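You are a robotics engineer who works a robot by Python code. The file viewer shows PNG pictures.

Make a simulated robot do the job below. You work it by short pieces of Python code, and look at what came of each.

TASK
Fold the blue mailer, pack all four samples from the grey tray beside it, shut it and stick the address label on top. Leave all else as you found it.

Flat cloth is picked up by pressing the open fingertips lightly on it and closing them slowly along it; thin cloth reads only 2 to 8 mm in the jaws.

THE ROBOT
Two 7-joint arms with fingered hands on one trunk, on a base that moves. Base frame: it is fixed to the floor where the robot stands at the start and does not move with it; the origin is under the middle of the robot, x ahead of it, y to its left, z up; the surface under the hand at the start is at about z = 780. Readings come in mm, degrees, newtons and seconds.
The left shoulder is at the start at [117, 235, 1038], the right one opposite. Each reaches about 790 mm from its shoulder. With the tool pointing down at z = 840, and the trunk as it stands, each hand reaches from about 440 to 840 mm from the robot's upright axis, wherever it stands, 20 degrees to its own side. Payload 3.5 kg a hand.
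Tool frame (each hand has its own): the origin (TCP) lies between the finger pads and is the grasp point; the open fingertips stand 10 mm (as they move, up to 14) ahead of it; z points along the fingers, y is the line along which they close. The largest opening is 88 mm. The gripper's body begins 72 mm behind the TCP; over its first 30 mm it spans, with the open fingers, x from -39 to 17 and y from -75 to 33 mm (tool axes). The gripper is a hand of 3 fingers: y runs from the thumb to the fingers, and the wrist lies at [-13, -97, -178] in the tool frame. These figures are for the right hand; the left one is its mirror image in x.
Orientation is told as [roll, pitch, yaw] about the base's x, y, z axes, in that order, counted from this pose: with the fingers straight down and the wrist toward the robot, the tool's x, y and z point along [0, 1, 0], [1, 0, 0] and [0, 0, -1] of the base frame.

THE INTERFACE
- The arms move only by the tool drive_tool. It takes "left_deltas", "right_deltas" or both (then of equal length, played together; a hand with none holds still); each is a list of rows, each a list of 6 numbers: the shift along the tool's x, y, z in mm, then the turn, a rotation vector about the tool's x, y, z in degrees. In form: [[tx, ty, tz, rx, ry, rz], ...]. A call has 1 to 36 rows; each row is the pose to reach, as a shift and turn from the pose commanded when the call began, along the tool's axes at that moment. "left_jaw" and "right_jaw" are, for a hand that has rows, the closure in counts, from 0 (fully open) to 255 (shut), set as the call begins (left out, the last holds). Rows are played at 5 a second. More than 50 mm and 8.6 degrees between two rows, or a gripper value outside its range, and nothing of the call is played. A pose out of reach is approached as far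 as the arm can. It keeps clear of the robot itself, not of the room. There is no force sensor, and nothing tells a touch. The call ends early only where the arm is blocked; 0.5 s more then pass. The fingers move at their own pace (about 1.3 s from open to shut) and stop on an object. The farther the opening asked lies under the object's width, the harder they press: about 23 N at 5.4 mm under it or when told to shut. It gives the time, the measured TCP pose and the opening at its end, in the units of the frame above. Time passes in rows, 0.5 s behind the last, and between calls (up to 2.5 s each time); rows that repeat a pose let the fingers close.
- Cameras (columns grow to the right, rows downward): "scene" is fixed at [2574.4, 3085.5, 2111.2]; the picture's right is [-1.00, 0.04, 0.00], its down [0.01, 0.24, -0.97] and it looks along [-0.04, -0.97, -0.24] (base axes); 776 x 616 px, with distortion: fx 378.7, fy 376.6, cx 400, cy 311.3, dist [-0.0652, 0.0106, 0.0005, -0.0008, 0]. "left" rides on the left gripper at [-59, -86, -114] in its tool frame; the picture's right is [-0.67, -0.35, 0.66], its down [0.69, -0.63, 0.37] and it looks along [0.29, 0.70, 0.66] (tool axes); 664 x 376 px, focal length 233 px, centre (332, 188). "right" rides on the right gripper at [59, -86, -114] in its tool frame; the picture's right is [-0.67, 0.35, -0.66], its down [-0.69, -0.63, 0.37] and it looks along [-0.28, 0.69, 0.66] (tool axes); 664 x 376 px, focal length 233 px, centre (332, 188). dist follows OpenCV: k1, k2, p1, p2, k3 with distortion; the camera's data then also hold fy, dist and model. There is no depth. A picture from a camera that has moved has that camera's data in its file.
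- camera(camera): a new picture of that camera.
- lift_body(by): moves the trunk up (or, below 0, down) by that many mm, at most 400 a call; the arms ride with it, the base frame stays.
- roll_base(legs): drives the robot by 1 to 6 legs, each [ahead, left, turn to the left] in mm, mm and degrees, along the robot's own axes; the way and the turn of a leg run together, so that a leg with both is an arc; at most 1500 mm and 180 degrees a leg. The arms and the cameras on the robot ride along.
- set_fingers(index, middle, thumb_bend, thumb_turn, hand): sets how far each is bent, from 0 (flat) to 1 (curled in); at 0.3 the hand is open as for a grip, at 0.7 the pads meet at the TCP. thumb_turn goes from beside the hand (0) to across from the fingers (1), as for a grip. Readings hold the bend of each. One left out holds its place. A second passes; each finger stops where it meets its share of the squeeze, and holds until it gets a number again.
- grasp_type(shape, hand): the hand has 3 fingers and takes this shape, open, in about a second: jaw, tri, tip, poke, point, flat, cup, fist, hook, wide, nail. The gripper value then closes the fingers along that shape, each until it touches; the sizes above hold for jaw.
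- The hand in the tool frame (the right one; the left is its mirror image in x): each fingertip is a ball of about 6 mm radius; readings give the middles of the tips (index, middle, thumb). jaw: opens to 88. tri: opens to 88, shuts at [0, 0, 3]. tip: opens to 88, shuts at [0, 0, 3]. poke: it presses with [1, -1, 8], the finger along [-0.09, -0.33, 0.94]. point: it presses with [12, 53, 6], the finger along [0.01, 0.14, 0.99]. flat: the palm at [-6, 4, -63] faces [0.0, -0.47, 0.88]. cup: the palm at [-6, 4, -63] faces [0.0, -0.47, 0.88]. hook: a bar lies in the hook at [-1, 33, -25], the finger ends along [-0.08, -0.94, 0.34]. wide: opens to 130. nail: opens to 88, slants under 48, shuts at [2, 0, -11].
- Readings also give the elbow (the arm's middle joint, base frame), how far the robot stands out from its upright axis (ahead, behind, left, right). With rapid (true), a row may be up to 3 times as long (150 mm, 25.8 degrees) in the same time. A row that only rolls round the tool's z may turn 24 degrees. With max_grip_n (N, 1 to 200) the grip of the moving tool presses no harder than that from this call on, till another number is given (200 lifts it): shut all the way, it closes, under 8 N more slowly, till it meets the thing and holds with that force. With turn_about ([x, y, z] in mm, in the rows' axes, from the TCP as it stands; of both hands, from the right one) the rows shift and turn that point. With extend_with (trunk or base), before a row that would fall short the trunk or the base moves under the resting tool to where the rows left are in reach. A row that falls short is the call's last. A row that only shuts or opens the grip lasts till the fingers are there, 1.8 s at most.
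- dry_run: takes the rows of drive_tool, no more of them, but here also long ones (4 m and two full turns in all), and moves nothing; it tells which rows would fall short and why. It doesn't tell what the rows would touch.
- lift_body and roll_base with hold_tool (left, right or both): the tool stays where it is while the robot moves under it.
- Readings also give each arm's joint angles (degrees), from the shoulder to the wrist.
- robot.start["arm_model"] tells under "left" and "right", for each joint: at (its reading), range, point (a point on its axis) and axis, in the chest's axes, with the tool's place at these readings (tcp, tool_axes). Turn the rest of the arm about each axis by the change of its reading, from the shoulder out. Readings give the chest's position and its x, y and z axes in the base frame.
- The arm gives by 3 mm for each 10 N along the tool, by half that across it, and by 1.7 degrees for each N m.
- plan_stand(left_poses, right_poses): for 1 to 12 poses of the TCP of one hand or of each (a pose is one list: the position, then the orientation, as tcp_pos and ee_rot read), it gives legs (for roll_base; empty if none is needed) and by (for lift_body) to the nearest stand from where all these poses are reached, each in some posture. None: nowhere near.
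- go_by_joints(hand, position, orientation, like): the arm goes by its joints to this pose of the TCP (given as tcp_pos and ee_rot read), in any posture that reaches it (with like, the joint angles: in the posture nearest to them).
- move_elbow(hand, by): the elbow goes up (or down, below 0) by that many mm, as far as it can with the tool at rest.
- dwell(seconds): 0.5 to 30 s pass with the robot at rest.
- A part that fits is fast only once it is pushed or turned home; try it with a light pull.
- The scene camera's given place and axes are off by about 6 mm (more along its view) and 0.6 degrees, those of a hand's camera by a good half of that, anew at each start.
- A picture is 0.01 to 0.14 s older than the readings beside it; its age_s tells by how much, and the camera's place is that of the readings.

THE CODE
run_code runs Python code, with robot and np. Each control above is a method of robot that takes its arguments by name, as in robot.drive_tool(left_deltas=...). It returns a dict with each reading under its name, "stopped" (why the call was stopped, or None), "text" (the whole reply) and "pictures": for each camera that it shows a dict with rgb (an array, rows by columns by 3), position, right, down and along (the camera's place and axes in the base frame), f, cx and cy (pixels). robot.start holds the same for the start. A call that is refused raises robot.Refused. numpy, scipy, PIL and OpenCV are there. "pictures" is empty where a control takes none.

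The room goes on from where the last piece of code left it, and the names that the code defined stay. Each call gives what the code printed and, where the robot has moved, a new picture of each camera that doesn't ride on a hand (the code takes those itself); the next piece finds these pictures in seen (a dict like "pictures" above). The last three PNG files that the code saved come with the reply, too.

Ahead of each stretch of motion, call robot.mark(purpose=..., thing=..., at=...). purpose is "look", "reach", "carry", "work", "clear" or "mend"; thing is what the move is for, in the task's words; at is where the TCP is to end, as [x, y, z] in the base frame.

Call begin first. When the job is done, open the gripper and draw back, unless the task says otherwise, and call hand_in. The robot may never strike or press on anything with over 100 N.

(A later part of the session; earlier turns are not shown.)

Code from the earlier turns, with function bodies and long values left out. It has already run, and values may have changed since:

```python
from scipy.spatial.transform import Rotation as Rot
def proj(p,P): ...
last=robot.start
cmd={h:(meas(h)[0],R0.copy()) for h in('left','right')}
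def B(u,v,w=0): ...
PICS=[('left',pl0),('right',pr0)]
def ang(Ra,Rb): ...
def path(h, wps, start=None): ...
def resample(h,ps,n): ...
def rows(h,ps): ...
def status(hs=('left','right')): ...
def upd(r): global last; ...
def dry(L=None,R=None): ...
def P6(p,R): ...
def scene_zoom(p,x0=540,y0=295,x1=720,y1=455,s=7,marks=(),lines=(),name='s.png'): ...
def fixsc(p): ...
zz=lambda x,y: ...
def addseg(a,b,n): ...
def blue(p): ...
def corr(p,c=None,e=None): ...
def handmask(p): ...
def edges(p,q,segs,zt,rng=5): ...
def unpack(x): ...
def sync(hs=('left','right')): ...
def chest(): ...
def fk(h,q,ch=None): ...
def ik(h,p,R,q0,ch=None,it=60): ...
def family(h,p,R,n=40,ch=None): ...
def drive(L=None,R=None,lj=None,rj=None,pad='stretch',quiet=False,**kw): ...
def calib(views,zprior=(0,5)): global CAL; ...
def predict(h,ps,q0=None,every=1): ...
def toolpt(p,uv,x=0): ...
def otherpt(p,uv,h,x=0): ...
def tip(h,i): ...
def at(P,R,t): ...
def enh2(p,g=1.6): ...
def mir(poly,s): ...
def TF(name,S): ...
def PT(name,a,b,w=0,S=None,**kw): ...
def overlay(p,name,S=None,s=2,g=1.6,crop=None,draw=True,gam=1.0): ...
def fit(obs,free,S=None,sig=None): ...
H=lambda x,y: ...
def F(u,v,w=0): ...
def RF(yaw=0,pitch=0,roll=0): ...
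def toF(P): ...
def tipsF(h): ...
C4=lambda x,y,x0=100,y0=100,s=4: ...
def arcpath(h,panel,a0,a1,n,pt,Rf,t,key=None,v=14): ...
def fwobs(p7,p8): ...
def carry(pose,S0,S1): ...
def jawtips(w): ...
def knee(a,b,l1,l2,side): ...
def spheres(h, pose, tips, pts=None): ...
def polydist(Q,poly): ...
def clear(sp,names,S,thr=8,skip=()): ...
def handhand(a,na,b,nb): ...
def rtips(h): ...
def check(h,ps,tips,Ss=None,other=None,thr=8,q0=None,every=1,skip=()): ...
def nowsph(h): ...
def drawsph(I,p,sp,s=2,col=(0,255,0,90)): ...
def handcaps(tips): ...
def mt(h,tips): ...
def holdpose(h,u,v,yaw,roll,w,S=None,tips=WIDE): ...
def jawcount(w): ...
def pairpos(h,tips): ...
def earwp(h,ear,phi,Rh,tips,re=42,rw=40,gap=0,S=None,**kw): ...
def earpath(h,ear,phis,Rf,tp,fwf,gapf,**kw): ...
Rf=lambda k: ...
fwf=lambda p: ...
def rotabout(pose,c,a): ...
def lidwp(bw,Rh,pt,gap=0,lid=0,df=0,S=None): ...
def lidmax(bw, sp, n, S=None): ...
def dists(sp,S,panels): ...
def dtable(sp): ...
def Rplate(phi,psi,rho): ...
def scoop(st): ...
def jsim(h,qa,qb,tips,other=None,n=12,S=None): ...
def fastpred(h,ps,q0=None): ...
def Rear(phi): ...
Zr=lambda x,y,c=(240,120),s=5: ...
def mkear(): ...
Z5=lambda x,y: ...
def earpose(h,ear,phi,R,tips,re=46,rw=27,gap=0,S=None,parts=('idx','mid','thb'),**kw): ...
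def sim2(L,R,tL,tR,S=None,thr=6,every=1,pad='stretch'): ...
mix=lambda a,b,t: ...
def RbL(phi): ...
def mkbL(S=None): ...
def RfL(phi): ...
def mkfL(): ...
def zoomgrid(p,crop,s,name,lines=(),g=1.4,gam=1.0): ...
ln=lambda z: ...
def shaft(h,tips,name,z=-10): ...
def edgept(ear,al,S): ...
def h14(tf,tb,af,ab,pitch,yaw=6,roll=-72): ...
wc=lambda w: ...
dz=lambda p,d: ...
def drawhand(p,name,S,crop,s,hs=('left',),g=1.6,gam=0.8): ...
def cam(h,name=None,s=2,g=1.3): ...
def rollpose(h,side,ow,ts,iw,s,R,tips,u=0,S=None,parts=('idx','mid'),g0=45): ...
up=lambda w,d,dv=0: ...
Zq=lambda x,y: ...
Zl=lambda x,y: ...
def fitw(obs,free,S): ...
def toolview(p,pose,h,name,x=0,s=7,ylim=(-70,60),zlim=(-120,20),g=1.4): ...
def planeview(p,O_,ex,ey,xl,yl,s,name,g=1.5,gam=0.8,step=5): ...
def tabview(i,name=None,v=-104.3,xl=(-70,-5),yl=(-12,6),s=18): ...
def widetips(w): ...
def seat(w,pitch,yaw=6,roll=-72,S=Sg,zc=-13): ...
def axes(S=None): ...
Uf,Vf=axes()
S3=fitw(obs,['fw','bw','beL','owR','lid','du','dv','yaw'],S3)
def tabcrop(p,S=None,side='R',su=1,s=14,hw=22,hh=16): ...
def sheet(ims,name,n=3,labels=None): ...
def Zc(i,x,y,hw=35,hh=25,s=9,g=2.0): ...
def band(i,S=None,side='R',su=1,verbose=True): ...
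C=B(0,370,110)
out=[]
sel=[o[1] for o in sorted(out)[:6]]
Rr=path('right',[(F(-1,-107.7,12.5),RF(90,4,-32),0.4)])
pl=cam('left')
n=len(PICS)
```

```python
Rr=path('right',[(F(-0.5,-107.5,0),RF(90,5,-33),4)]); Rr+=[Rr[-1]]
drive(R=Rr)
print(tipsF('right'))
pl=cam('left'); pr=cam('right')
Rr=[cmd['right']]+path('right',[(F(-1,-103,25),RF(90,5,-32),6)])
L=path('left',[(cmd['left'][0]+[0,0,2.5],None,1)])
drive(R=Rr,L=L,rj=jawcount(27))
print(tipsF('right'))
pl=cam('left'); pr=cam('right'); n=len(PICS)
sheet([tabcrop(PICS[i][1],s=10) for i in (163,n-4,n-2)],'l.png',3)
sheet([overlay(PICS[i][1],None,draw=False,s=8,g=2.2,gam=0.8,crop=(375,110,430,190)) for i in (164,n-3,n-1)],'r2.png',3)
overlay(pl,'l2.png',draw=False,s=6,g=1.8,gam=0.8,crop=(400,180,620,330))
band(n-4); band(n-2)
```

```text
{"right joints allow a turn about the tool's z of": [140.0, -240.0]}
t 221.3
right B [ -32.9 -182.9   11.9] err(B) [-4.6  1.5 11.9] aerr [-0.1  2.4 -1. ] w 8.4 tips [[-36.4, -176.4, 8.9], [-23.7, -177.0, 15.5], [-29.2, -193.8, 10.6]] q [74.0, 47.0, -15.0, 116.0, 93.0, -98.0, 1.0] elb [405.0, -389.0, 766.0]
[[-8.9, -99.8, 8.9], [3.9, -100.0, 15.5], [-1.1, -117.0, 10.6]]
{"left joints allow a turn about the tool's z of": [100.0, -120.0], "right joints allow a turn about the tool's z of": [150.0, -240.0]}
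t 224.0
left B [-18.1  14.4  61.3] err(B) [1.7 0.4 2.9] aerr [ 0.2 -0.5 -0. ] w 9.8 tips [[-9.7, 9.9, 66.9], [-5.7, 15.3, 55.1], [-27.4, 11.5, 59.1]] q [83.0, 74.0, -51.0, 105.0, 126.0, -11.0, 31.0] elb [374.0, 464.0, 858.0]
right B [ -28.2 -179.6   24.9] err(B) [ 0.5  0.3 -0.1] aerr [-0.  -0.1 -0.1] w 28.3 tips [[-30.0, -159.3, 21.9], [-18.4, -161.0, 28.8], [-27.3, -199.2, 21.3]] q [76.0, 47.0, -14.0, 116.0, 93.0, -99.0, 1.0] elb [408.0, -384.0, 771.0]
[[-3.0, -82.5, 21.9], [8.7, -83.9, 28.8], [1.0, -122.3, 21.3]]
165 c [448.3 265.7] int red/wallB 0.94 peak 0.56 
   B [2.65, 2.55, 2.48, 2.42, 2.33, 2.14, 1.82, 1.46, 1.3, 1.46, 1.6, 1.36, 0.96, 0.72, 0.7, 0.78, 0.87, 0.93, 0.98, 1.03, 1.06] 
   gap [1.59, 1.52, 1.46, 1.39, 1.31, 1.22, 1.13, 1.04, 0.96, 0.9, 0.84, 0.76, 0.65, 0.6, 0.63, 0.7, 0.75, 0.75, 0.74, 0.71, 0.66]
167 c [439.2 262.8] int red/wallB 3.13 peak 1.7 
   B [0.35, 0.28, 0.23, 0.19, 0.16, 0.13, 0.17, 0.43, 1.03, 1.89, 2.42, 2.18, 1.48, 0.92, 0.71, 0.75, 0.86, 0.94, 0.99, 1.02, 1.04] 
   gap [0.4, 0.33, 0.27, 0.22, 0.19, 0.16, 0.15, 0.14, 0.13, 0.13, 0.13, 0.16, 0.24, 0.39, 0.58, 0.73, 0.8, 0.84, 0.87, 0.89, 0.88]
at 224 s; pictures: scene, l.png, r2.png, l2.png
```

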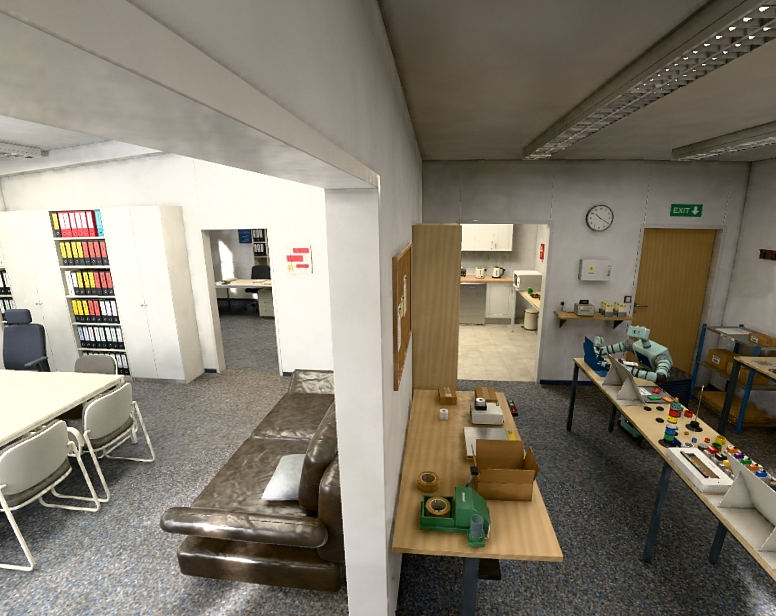

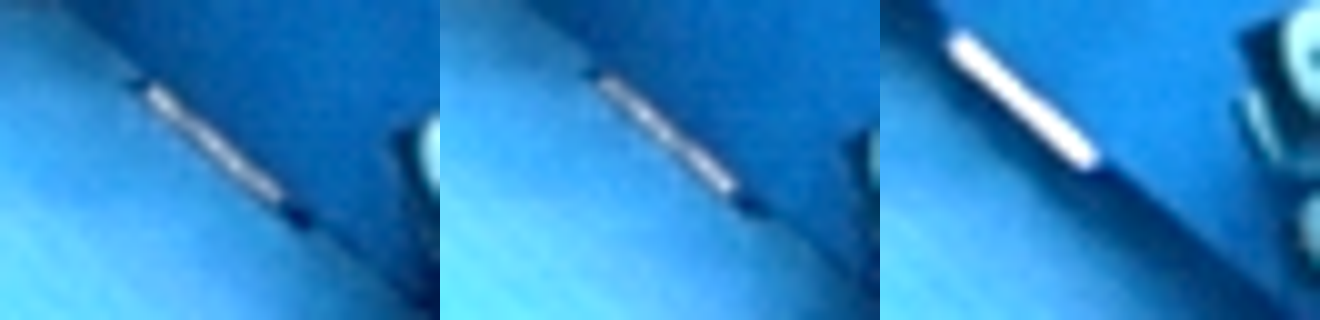

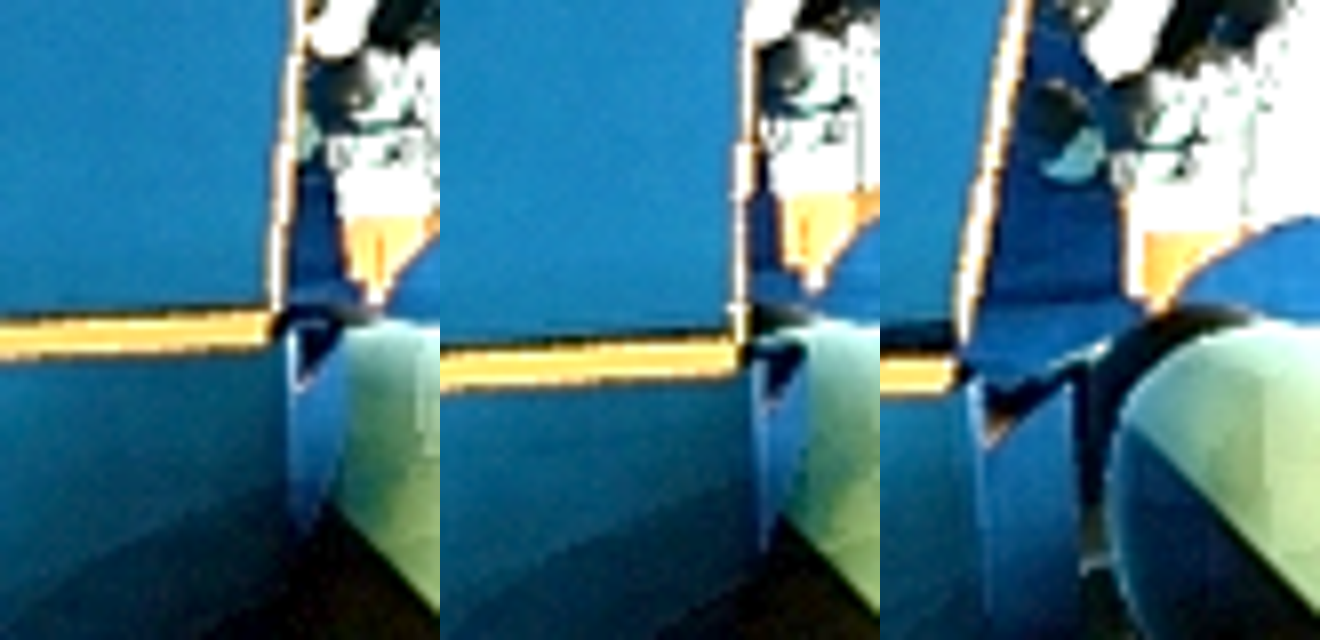

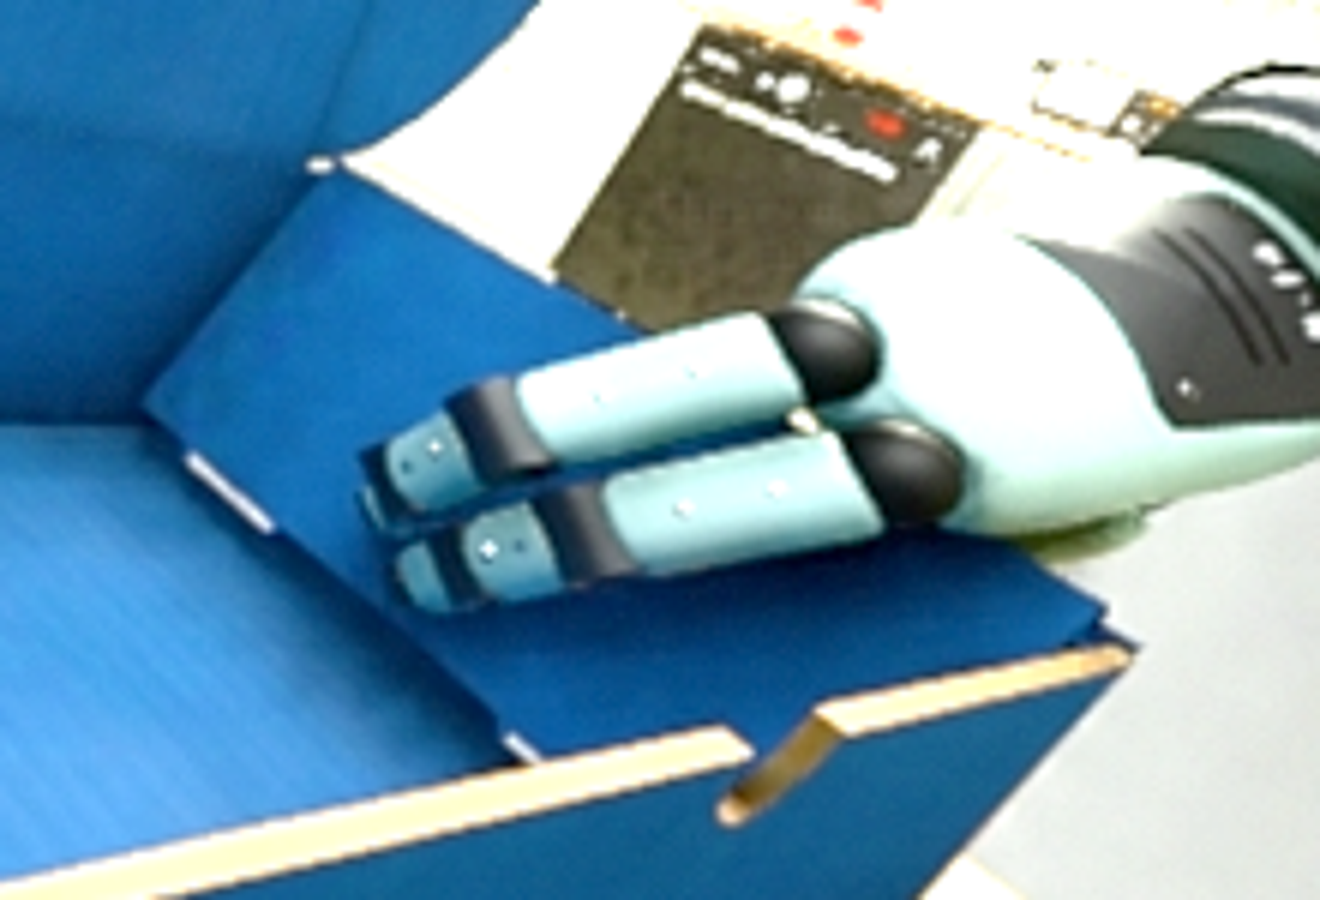

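```python
Rr=path('right',[(F(-1,-108.5,19),RF(90,3,-30),2.5)]); Rr+=[Rr[-1]]*2
drive(R=Rr,rj=255,max_grip_n=200)
print(tipsF('right'),last['right_bend'],last['right_fingertips'])
pl=cam('left'); pr=cam('right'); n=len(PICS)
sheet([tabcrop(PICS[i][1],s=10) for i in (149,163,n-2)],'l.png',3)
sheet([overlay(PICS[i][1],None,draw=False,s=8,g=2.2,gam=0.8,crop=(375,110,430,190)) for i in (150,164,n-1)],'r2.png',3)
overlay(pr,'r.png',draw=False,s=2,g=1.6,gam=0.8)
band(n-2)
```

```text
{"right joints allow a turn about the tool's z of": [150.0, -240.0]}
t 225.8
right B [ -28.9 -185.7   17.7] err(B) [-0.1 -0.4 -1.3] aerr [-0.3  0.1 -0.3] w 12.3 tips [[-30.6, -176.9, 15.9], [-19.7, -176.7, 21.4], [-28.7, -193.3, 16.7]] q [77.0, 48.0, -16.0, 115.0, 96.0, -101.0, 2.0] elb [409.0, -390.0, 776.0]
[[-3.0, -100.1, 15.9], [7.9, -99.6, 21.4], [-0.6, -116.5, 16.7]] [0.7, 0.68, 0.66, 1.0] [[2.8, 8.7, 0.9], [-9.4, 9.5, 1.6], [-0.1, -7.6, 0.8]]
169 c [446.9 265.3] int red/wallB 1.4 peak 0.91 
   B [2.64, 2.57, 2.52, 2.43, 2.21, 1.73, 1.1, 0.76, 0.99, 1.61, 2.02, 1.73, 1.19, 0.84, 0.76, 0.82, 0.91, 0.96, 0.99, 1.01, 1.03] 
   gap [1.36, 1.29, 1.23, 1.16, 1.07, 0.98, 0.91, 0.85, 0.78, 0.68, 0.54, 0.4, 0.35, 0.44, 0.61, 0.72, 0.74, 0.72, 0.7, 0.69, 0.68]
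at 226 s; pictures: scene, l.png, r2.png, r.png
```

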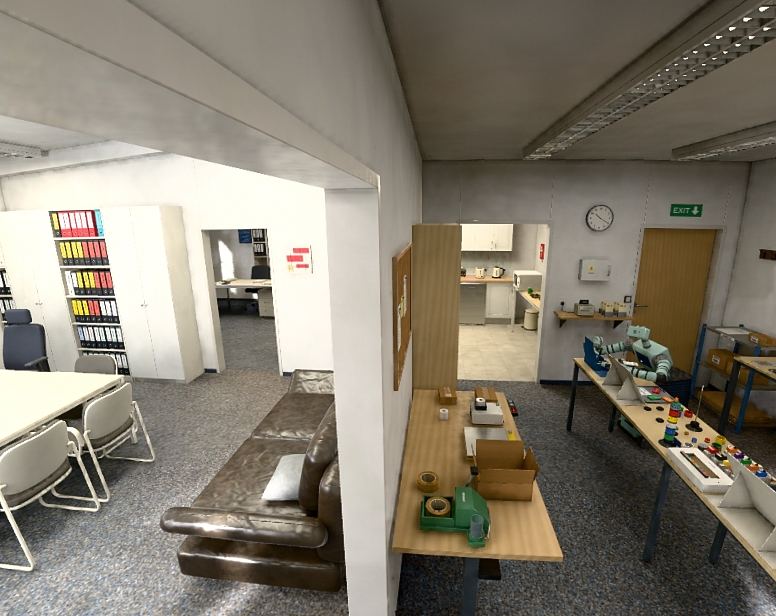

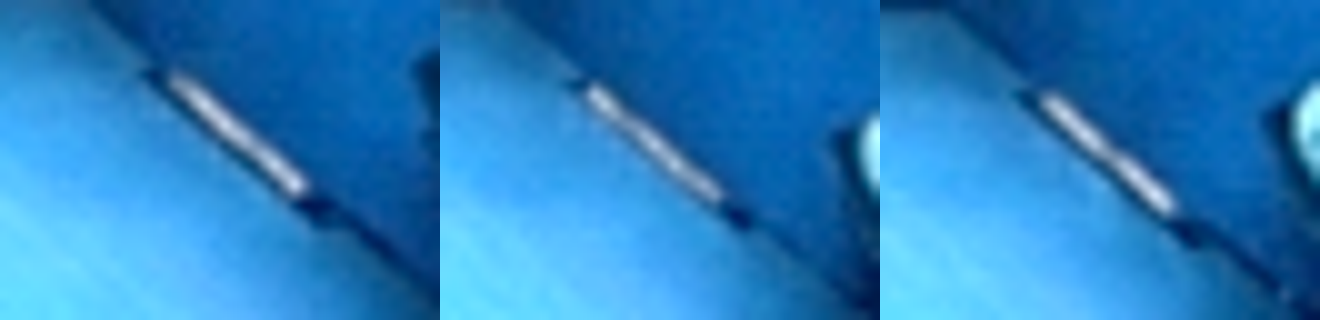

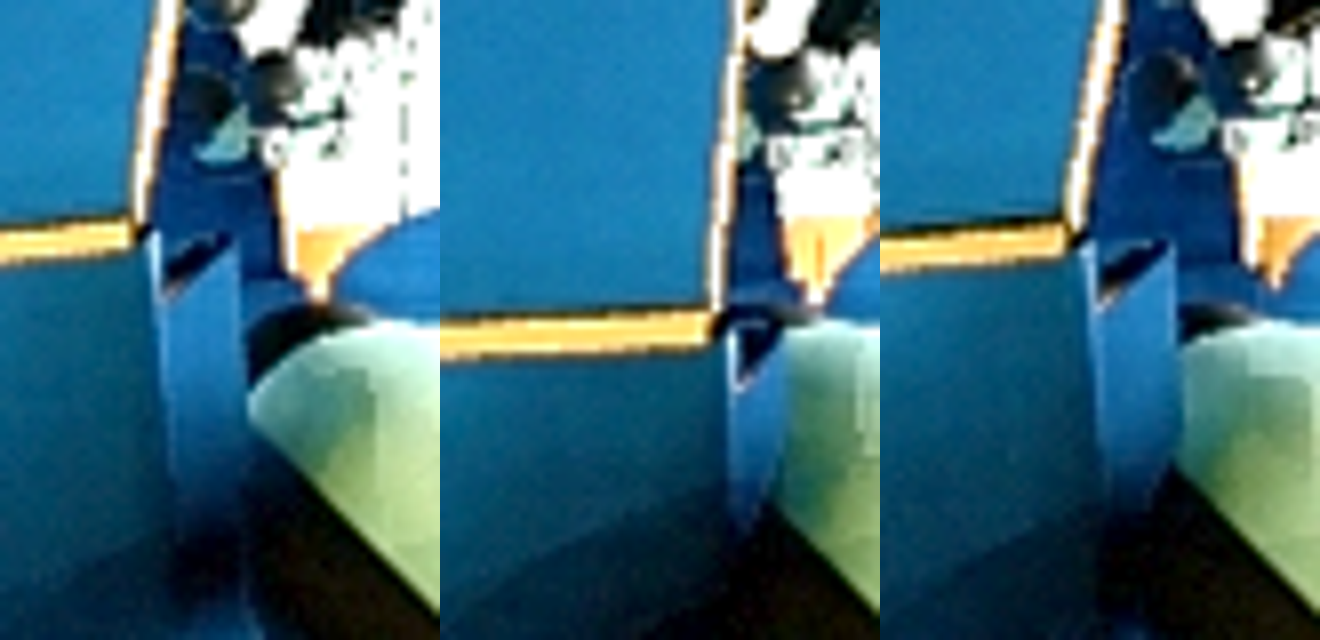

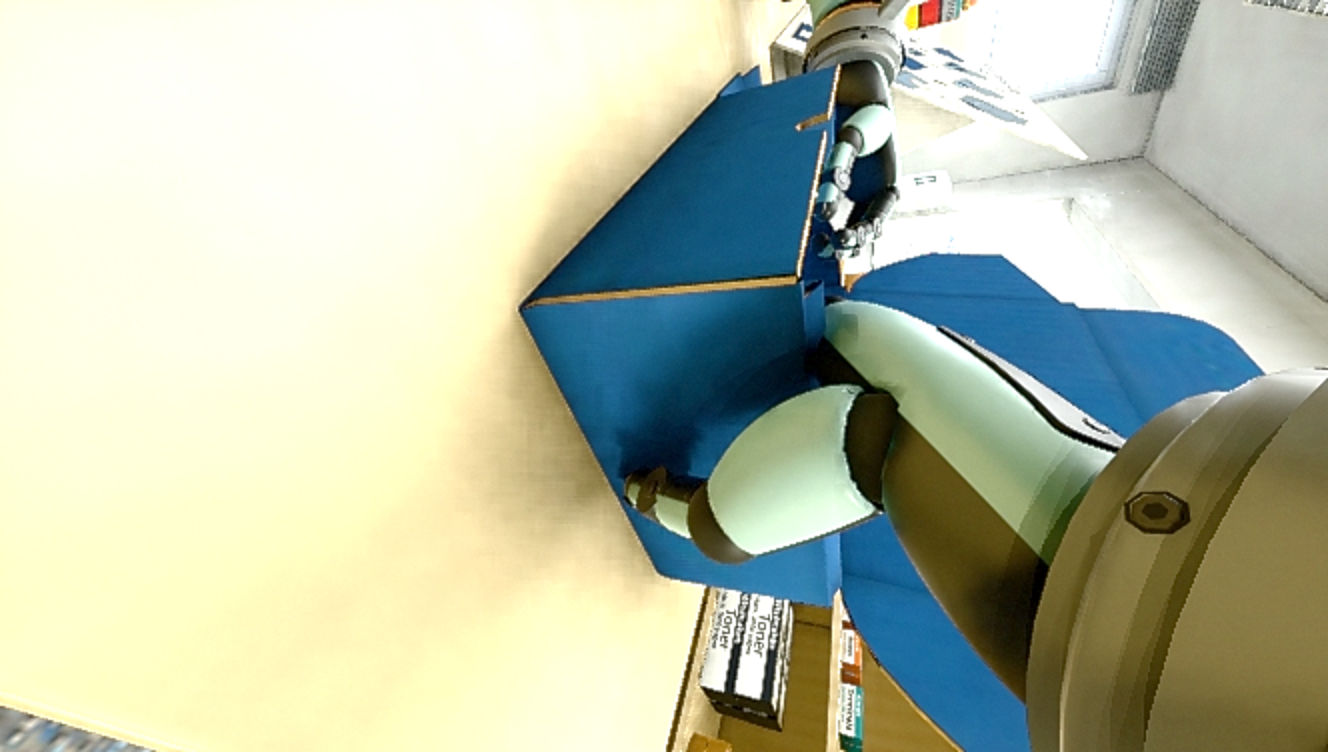

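```python
Sn=dict(S3,owR=90.3,tsR=70,iwR=111,beL=75,lid=-5.5)
BEAK=[[5.2,6,3],[-8.9,6.2,3],[0,-6.6,3]]
def tippose(h,P,R,tips,which=(0,1)): return (at(P,R,mt(h,tips)[list(which)].mean(0)),R)
oth=nowsph('right')
for yaw,pitch,roll in ((-80,35,0),(-75,35,0),(-70,30,-5),(-85,35,5)):
    Rt=RF(yaw,pitch,roll); G=tippose('left',PT('floor',38,-104.8,80,S=Sn),Rt,BEAK)
    p0=cmd['left'][0]
    L=path('left',[(p0+[0,0,35],None,25),(F(12,10,118),Rot.from_matrix(np.array([cmd['left'][1],Rt])).mean().as_matrix(),25),(G[0]+[0,0,14]+Vf*8,Rt,25),(G[0],Rt,6)])
    print(yaw,pitch,roll,len(L),'cam',toF(G[0]+Rt@np.array([-59,-86,-114])))
    check('left',L,BEAK,Sn,other=oth,thr=12,every=3)
```

```text
-80 35 0 17 cam [-45.9  24.9 123. ]
0 [85, 75, -52, 105, 127, -11, 33]  ez 868 {'thb-feL': 8.3, 'mid-beL': 6.4} (155.6, 'thb', 'mid')
3 [86, 68, -44, 100, 128, -23, 24]  ez 855 {} (130.8, 'idx', 'palm')
6 [90, 57, -39, 92, 131, -39, 9]  ez 840 {'upper-TABLE': 8.4, 'elbow-TABLE': 2.4} (94.8, 'idx', 'palm')
9 [96, 46, -38, 81, 133, -53, -7]  ez 841 {'upper-TABLE': 9.2, 'elbow-TABLE': 3.2} (56.3, 'idx', 'palm')
12 [103, 35, -39, 69, 134, -65, -23]  ez 855 {} (35.7, 'idx', 'palm')
15 [104, 31, -40, 65, 133, -68, -29]  ez 857 {'fore-lid': 11.3, 'wrist-lid': 8.7, 'idx-owR': 11.4, 'thb-tsR': 8.0, 'idx-tsR': 7.8, 'mid-tsR': 8.3, 'thb-iwR': 8.0, 'idx-iwR': 7.8, 'mid-iwR': 8.3, 'upper-DISP': -3.8} (31.3, 'thb', 'mid')
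16 [104, 31, -40, 65, 132, -68, -29]  ez 854 {'fore-lid': 10.8, 'wrist-lid': 8.2, 'thb-beR': 9.1, 'idx-beR': 9.0, 'mid-beR': 8.8, 'thb-owR': 9.6, 'idx-owR': 6.0, 'mid-owR': 7.1, 'thb-tsR': 3.6, 'idx-tsR': 2.9, 'mid-tsR': 3.2, 'thb-iwR': 3.6, 'idx-iwR': 2.9, 'mid-iwR': 3.2, 'upper-DISP': -5.5, 'fore-DISP': 11.5} (28.7, 'thb', 'mid')
-75 35 0 15 cam [-56.9  17.  123. ]
0 [85, 75, -52, 105, 127, -11, 33]  ez 868 {'thb-feL': 8.3, 'mid-beL': 6.4} (155.6, 'thb', 'mid')
3 [87, 67, -45, 100, 127, -23, 24]  ez 858 {} (125.7, 'idx', 'palm')
6 [93, 56, -41, 91, 129, -40, 7]  ez 850 {} (84.3, 'idx', 'palm')
9 [99, 43, -41, 80, 129, -53, -11]  ez 851 {} (40.4, 'idx', 'palm')
12 [104, 34, -43, 71, 127, -60, -23]  ez 860 {'upper-DISP': 9.9} (31.8, 'thb', 'mid')
14 [103, 34, -43, 71, 127, -59, -24]  ez 854 {'thb-beR': 8.9, 'idx-beR': 8.8, 'mid-beR': 9.0, 'thb-owR': 9.3, 'idx-owR': 5.8, 'mid-owR': 7.4, 'thb-tsR': 3.3, 'idx-tsR': 3.0, 'mid-tsR': 3.3, 'thb-iwR': 3.3, 'idx-iwR': 3.0, 'mid-iwR': 3.3, 'upper-DISP': 6.6} (26.5, 'thb', 'mid')
-70 30 -5 15 cam [-56.8  10.  139.5]
0 [85, 75, -52, 105, 127, -11, 33]  ez 868 {'thb-feL': 8.3, 'mid-beL': 6.4} (155.6, 'thb', 'mid')
3 [89, 68, -47, 99, 128, -24, 25]  ez 864 {} (125.7, 'idx', 'palm')
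6 [96, 57, -44, 90, 129, -41, 11]  ez 863 {} (84.2, 'idx', 'palm')
9 [103, 44, -45, 78, 129, -55, -5]  ez 869 {} (40.5, 'idx', 'palm')
12 [108, 35, -47, 69, 128, -62, -16]  ez 880 {} (31.9, 'thb', 'mid')
14 [107, 34, -47, 69, 127, -61, -16]  ez 875 {'thb-beR': 9.7, 'idx-beR': 9.3, 'mid-beR': 8.6, 'thb-owR': 9.9, 'idx-owR': 6.2, 'mid-owR': 7.1, 'thb-tsR': 3.9, 'idx-tsR': 3.5, 'mid-tsR': 2.8, 'thb-iwR': 3.9, 'idx-iwR': 3.5, 'mid-iwR': 2.8, 'upper-DISP': 10.5} (26.6, 'thb', 'mid')
-85 35 5 17 cam [-43.9  27.6 118.3]
0 [85, 75, -52, 105, 127, -11, 33]  ez 868 {'thb-feL': 8.3, 'mid-beL': 6.4} (155.6, 'thb', 'mid')
3 [85, 67, -44, 100, 128, -23, 23]  ez 852 {} (130.7, 'idx', 'palm')
6 [89, 56, -38, 91, 132, -40, 6]  ez 836 {'upper-TABLE': 4.3, 'elbow-TABLE': -1.7, 'fore-TABLE': 8.3} (94.7, 'idx', 'palm')
9 [95, 45, -37, 81, 133, -54, -10]  ez 837 {'upper-TABLE': 5.4, 'elbow-TABLE': -0.6, 'fore-TABLE': 9.4} (56.1, 'idx', 'palm')
12 [102, 34, -38, 69, 134, -67, -27]  ez 852 {} (35.5, 'idx', 'palm')
15 [104, 30, -39, 64, 133, -70, -33]  ez 854 {'fore-lid': 10.7, 'wrist-lid': 8.2, 'idx-owR': 11.0, 'thb-tsR': 8.1, 'idx-tsR': 7.3, 'mid-tsR': 8.7, 'thb-iwR': 8.1, 'idx-iwR': 7.3, 'mid-iwR': 8.7, 'upper-DISP': -6.3, 'elbow-DISP': 11.8} (32.4, 'thb', 'mid')
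16 [104, 30, -39, 64, 132, -69, -33]  ez 852 {'fore-lid': 10.2, 'wrist-lid': 7.7, 'thb-beR': 9.2, 'idx-beR': 8.5, 'mid-beR': 9.2, 'thb-owR': 9.8, 'idx-owR': 5.7, 'mid-owR': 7.4, 'thb-tsR': 3.8, 'idx-tsR': 2.4, 'mid-tsR': 3.6, 'thb-iwR': 3.8, 'idx-iwR': 2.4, 'mid-iwR': 3.6, 'upper-DISP': -7.9, 'elbow-DISP': 10.3, 'fore-DISP': 9.3} (29.8, 'thb', 'mid')
at 226 s; pictures: none, as the robot has not moved
```

```python
print([ (j['range']) for j in robot.start['arm_model']['left']['joints']] if 'joints' in robot.start['arm_model']['left'] else robot.start['arm_model']['left'])
Rt=RF(-76,33,0); G=tippose('left',PT('floor',38,-104.8,80,S=Sn),Rt,BEAK)
try:
    family('left',*G)
    family('left',cmd['left'][0]+[0,0,35],cmd['left'][1])
except Exception as e: print(e)
```

```text
{'at': [80.95, 90.95, -28.25, 120.17, 120.32, -109.76, 86.81], 'range': [[-66.0, 170.0], [-23.0, 147.0], [-147.0, 147.0], [2.0, 144.0], [-164.0, 164.0], [-164.0, 164.0], [-172.0, 172.0]], 'point': [[35.7, 172.2, 0.5], [55.3, 234.7, 16.6], [80.1, 318.7, 38.6], [155.0, 504.3, 110.9], [203.9, 450.8, 173.7], [275.3, 299.0, 271.9], [319.7, 299.0, 239.3]], 'axis': [[0.0014, -0.9551, -0.2962], [0.1537, -0.2925, 0.9438], [-0.275, -0.9301, -0.2434], [0.7633, -0.0572, -0.6436], [-0.3673, 0.7811, -0.505], [-0.9147, -0.0491, -0.4012], [-0.8063, -0.0009, 0.5916]], 'slides': [False, False, False, False, False, False, False], 'tcp': [419.3, 286.4, 129.5], 'tool_axes': [[-0.001, 1.0, 0.0], [0.9577, 0.001, 0.2879], [0.2879, 0.0003, -0.9577]]}
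[ 96.  13.  -8.  68. 103. -92. -12.] [461. 190. 796.]
[ 103.  -14.   40.   69.   77. -126.  -11.] [420.  72. 809.]
[ 104.  -15.   41.   69.   77. -127.  -12.] [419.  70. 811.]
[ 97.  20. -19.  69. 110. -82. -14.] [469. 218. 811.]
[ 107.  -18.   48.   69.   72. -130.  -13.] [414.  57. 821.]
[ 111.  -20.   58.   69.   67. -133.  -16.] [408.  43. 836.]
[121.  42. -77.  70. 162. -44. -47.] [475. 284. 943.]
[121.  42. -77.  70. 162. -44. -47.] [475. 284. 944.]
[ 135.   42. -103.   70. -162.  -41.  -71.] [ 465.  269. 1001.]
[ 153.  -13.  143.   69.   -9. -116.  -66.] [ 386.   29. 1003.]
[ 137.   42. -107.   70. -156.  -42.  -74.] [ 462.  265. 1009.]
[  97.   -2.   16.   68. -162.  111.   98.] [441. 126. 789.]
[  96.   11.   -5.   68. -135.   94.  112.] [459. 182. 794.]
[101.  28. -33.  69. -99.  70. 122.] [476. 248. 838.]
[111.  38. -58.  69. -68.  53. 120.] [479. 278. 896.]
[116.  41. -68.  69. -55.  48. 116.] [478. 283. 920.]
[144. -21. 120.  69. 105. 128.  40.] [385.  12. 954.]
[144. -21. 121.  69. 104. 127.  40.] [385.  13. 956.]
[125.  43. -85.  70. -31.  42. 105.] [473. 282. 960.]
[149. -18. 132.  69.  99. 122.  38.] [385.  18. 979.]
[ 139.   41. -111.   69.    9.   42.   80.] [ 460.  260. 1018.]
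[ 66.  30.   6. 104.  92. -73.  65.] [384. 331. 694.]
[  80.   -6.   41.  105.   86. -119.   64.] [399. 148. 705.]
[ 65.  37.  -0. 104.  94. -64.  64.] [382. 362. 710.]
[  88.  -13.   53.  105.   84. -131.   63.] [402. 107. 734.]
[ 69.  57. -19. 104.  99. -39.  61.] [376. 431. 777.]
[ 111.  -21.   85.  106.   75. -150.   55.] [408.  47. 824.]
[ 92.  77. -58. 105. 137. -10.  25.] [373. 465. 894.]
[ 97.  79. -65. 105. 161.  -7.   3.] [373. 465. 910.]
[ 103.   80.  -74.  105. -162.   -7.  -32.] [373. 463. 927.]
[ 103.   80.  -74.  105. -162.   -7.  -32.] [373. 463. 927.]
[ 103.   80.  -74.  105. -162.   -7.  -33.] [373. 463. 927.]
[ 107.   81.  -79.  105. -146.   -8.  -47.] [373. 462. 936.]
[ -64.  140.   89.   95. -134.  -16.  -52.] [359. 440. 955.]
[ 143.  -13.  127.  105.   38. -146.   18.] [412.  44. 963.]
[ 122.   81.  -99.  106. -109.  -16.  -76.] [375. 452. 973.]
[-36. 145.  51.  95. -93. -32. -70.] [ 362.  407. 1018.]
[ 154.   -1.  145.  104.   11. -131.   -7.] [ 411.   77. 1031.]
[  68.   16.   17.  104. -143.   90. -168.] [390. 265. 679.]
[  67.   24.   11.  104. -135.   80. -161.] [387. 302. 685.]
[  67.   24.   10.  104. -134.   80. -160.] [387. 304. 685.]
[  69.   58.  -20.  104. -100.   38. -139.] [376. 433. 780.]
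[  71.   60.  -23.  104.  -97.   35. -138.] [375. 439. 791.]
[ 99.  79. -69. 105.  -9.   7. 166.] [373. 464. 916.]
[135. -17. 117. 105. 106. 151.  86.] [411.  36. 926.]
[111.  81. -84. 106.  43.  10. 116.] [374. 460. 946.]
[-64. 140.  89.  95.  38.  16. 120.] [359. 440. 955.]
[-60. 140.  84.  95.  44.  17. 115.] [359. 437. 962.]
[119.  81. -95. 106.  60.  14. 100.] [375. 454. 966.]
[-57. 140.  80.  95.  49.  19. 111.] [360. 435. 969.]
[121.  81. -98. 105.  62.  15.  98.] [375. 452. 970.]
[149.  -7. 138. 105.  98. 138.  79.] [ 412.   60. 1003.]
[ 137.   78. -120.  105.   74.   25.   86.] [ 377.  434. 1010.]
[-36. 145.  51.  95.  71.  32.  94.] [ 362.  407. 1018.]
at 226 s; pictures: none, as the robot has not moved
```

```python
Rt=RF(-74,31,-3); G=tippose('left',PT('floor',38,-104.8,80,S=Sn),Rt,BEAK)
p0=cmd['left'][0]; Rm=Rot.from_matrix(np.array([cmd['left'][1],Rt])).mean(weights=[0.3,0.7]).as_matrix()
L=path('left',[(p0+[0,0,30],None,15),(F(20,-30,128),Rm,25)])
Lb=path('left',[(G[0]+[0,0,14]+Vf*8,Rt,20),(G[0],Rt,6)],start=L[-1])
check('left',L+Lb,BEAK,Sn,other=oth,thr=12,every=2)
robot.mark(purpose='mend',thing='blue mailer: press top of right side wall',at=G[0].round().tolist())
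Rr=path('right',[(F(-0.5,-108,6),RF(90,3,-31),4)])
drive(L=L,R=Rr,pad='hold')
pl=cam('left'); overlay(pl,'l.png',draw=False,s=2,g=1.8,gam=0.8)
```

```text
0 [84, 74, -51, 105, 127, -11, 32]  ez 866 {'thb-feL': 6.1, 'mid-beL': 3.9} (155.2, 'thb', 'mid')
2 [87, 71, -49, 102, 127, -18, 30]  ez 866 {} (141.4, 'thb', 'palm')
4 [89, 64, -44, 97, 129, -30, 20]  ez 853 {} (113.4, 'idx', 'palm')
6 [93, 57, -42, 90, 130, -41, 10]  ez 853 {} (88.0, 'idx', 'palm')
8 [99, 50, -42, 83, 132, -51, 1]  ez 863 {} (67.6, 'idx', 'palm')
10 [103, 44, -43, 77, 132, -59, -7]  ez 872 {} (48.9, 'idx', 'palm')
12 [106, 37, -44, 70, 131, -64, -16]  ez 875 {} (37.1, 'idx', 'palm')
14 [107, 34, -45, 67, 130, -65, -20]  ez 874 {'upper-DISP': 8.2} (33.0, 'thb', 'mid')
16 [107, 33, -45, 67, 129, -64, -21]  ez 869 {'thb-beR': 9.7, 'idx-beR': 9.2, 'mid-beR': 8.7, 'thb-owR': 10.0, 'idx-owR': 6.1, 'mid-owR': 7.1, 'thb-tsR': 4.0, 'idx-tsR': 3.3, 'mid-tsR': 3.0, 'thb-iwR': 4.0, 'idx-iwR': 3.3, 'mid-iwR': 3.0, 'upper-DISP': 4.3} (27.7, 'thb', 'mid')
{"left joints allow a turn about the tool's z of": [60.0, -150.0], "right joints allow a turn about the tool's z of": [150.0, -240.0]}
t 228.3
left B [  -5.5 -109.7  126.9] err(B) [ 0.  -2.3 -1.1] aerr [ 0.1  0.  -0.1] w 11.3 tips [[-5.1, -119.9, 131.2], [7.3, -115.0, 128.2], [-11.4, -102.8, 118.2]] q [102.0, 47.0, -42.0, 80.0, 132.0, -56.0, -2.0] elb [462.0, 335.0, 872.0]
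right B [ -29.  -185.5   14.8] err(B) [-0.6 -0.7  8.8] aerr [ 0.2  0.6 -0.3] w 12.3 tips [[-30.6, -176.7, 13.1], [-19.7, -176.5, 18.7], [-27.0, -191.4, 15.0]] q [76.0, 48.0, -16.0, 115.0, 95.0, -100.0, 1.0] elb [405.0, -390.0, 773.0]
at 228 s; pictures: scene, l.png
```

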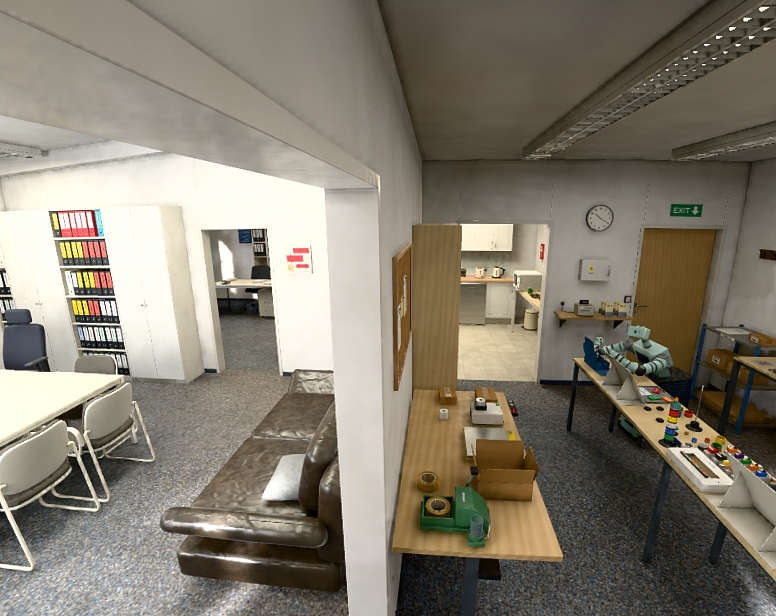

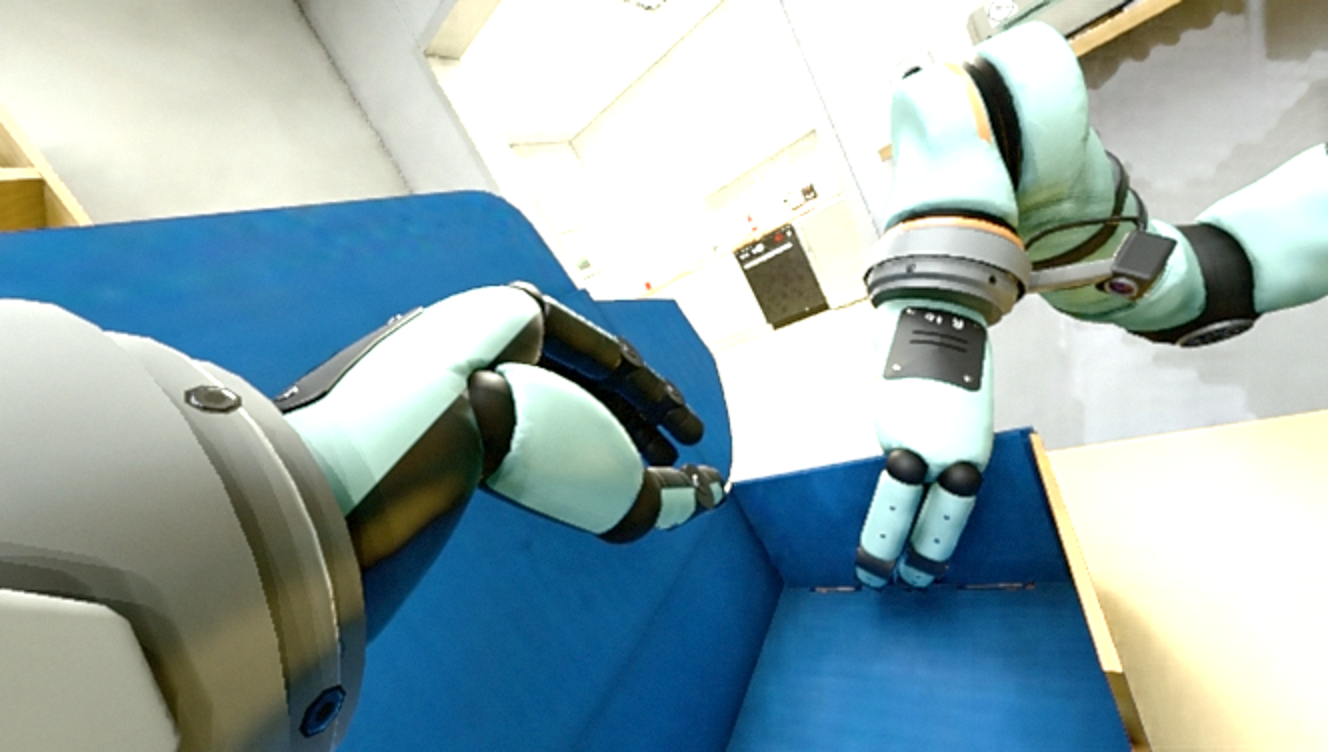

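```python
n=len(PICS)
sheet([Zc(n-1,418,294,22,12,s=28,g=2.4),Zc(n-1,498,293,26,12,s=24,g=2.4).resize((1232,672))],'l.png',1)
print(toF(corr(pl)['position']))
```

```text
[-76.9  76.9 181.2]
at 228 s; pictures: l.png
```

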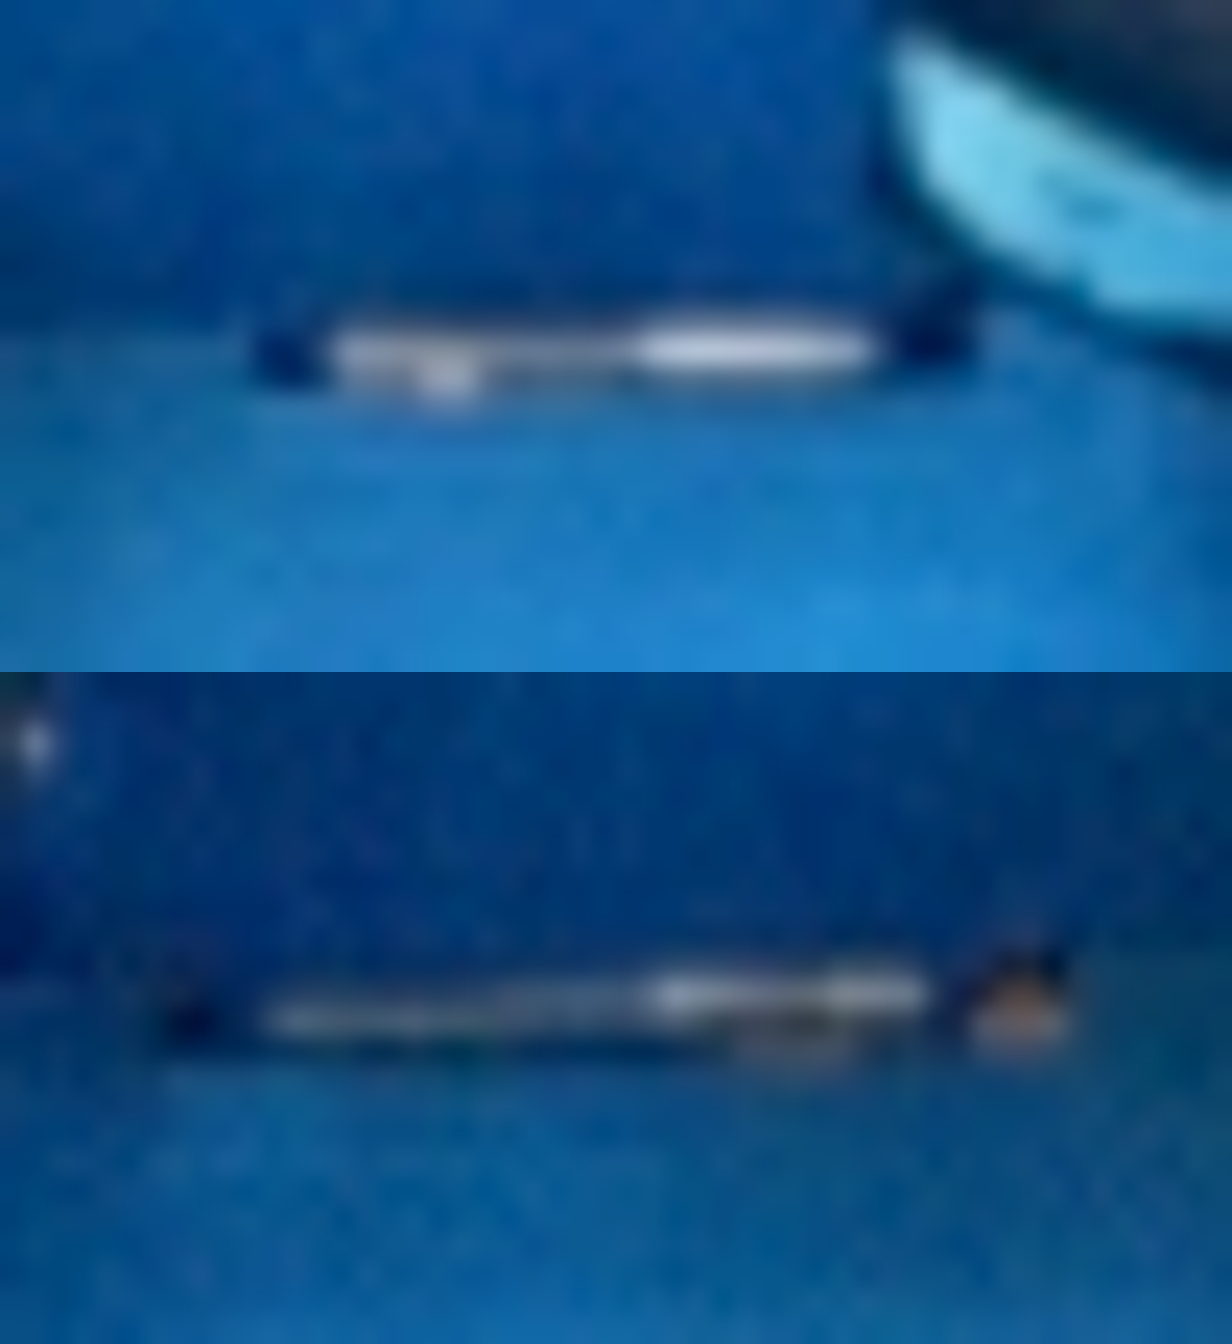

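```python
r=robot.move_elbow(hand='left',by=35); upd(r); status(['left'])
Lb=path('left',[(G[0]+[0,0,14]+Vf*8,Rt,20),(G[0]+[0,0,2],Rt,6)])
check('left',Lb,BEAK,Sn,other=nowsph('right'),thr=12,every=2)
drive(L=Lb,lj=wc(2),max_grip_n=200)
print(tipsF('left'),last['left_fingertips'])
pl=cam('left'); pr=cam('right'); overlay(pl,'l.png',draw=False,s=2,g=1.8,gam=0.8); overlay(pr,'r.png',draw=False,s=2,g=1.6,gam=0.8)
```

```text
left B [  -5.2 -109.9  128. ] err(B) [ 0.3 -2.4  0. ] aerr [-0.  -0.2 -0.2] w 11.3 tips [[-4.8, -120.0, 132.4], [7.6, -115.2, 129.4], [-11.0, -103.0, 119.3]] q [109.0, 52.0, -55.0, 80.0, 143.0, -48.0, -11.0] elb [458.0, 351.0, 909.0]
0 [109, 48, -55, 76, 143, -51, -16]  ez 904 {} (51.2, 'idx', 'palm')
2 [111, 41, -56, 70, 141, -56, -23]  ez 904 {} (38.8, 'idx', 'palm')
4 [112, 37, -56, 66, 140, -58, -27]  ez 903 {} (34.9, 'thb', 'palm')
6 [112, 37, -57, 66, 139, -57, -27]  ez 898 {'thb-beR': 10.9, 'idx-beR': 11.1, 'mid-beR': 10.5, 'thb-owR': 10.8, 'idx-owR': 8.0, 'mid-owR': 8.8, 'thb-tsR': 4.8, 'idx-tsR': 5.3, 'mid-tsR': 4.9, 'thb-iwR': 4.8, 'idx-iwR': 5.3, 'mid-iwR': 4.9} (30.4, 'thb', 'mid')
{"left joints allow a turn about the tool's z of": [40.0, -40.0]}
t 230.8
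left B [   7.4 -176.6   80.9] err(B) [-0.2  0.1 -0.6] aerr [ 0. -0.  0.] w 0.0 tips [[3.1, -179.0, 80.1], [17.2, -174.3, 78.9], [9.2, -180.3, 84.2]] q [113.0, 38.0, -58.0, 68.0, 140.0, -56.0, -27.0] elb [481.0, 271.0, 902.0]
[[30.8, -101.3, 80.1], [44.7, -96.1, 78.9], [36.8, -102.4, 84.2]] [[-4.7, 0.7, 1.6], [10.1, -0.9, 1.3], [0.7, 5.2, -0.8]]
at 231 s; pictures: scene, l.png, r.png
```

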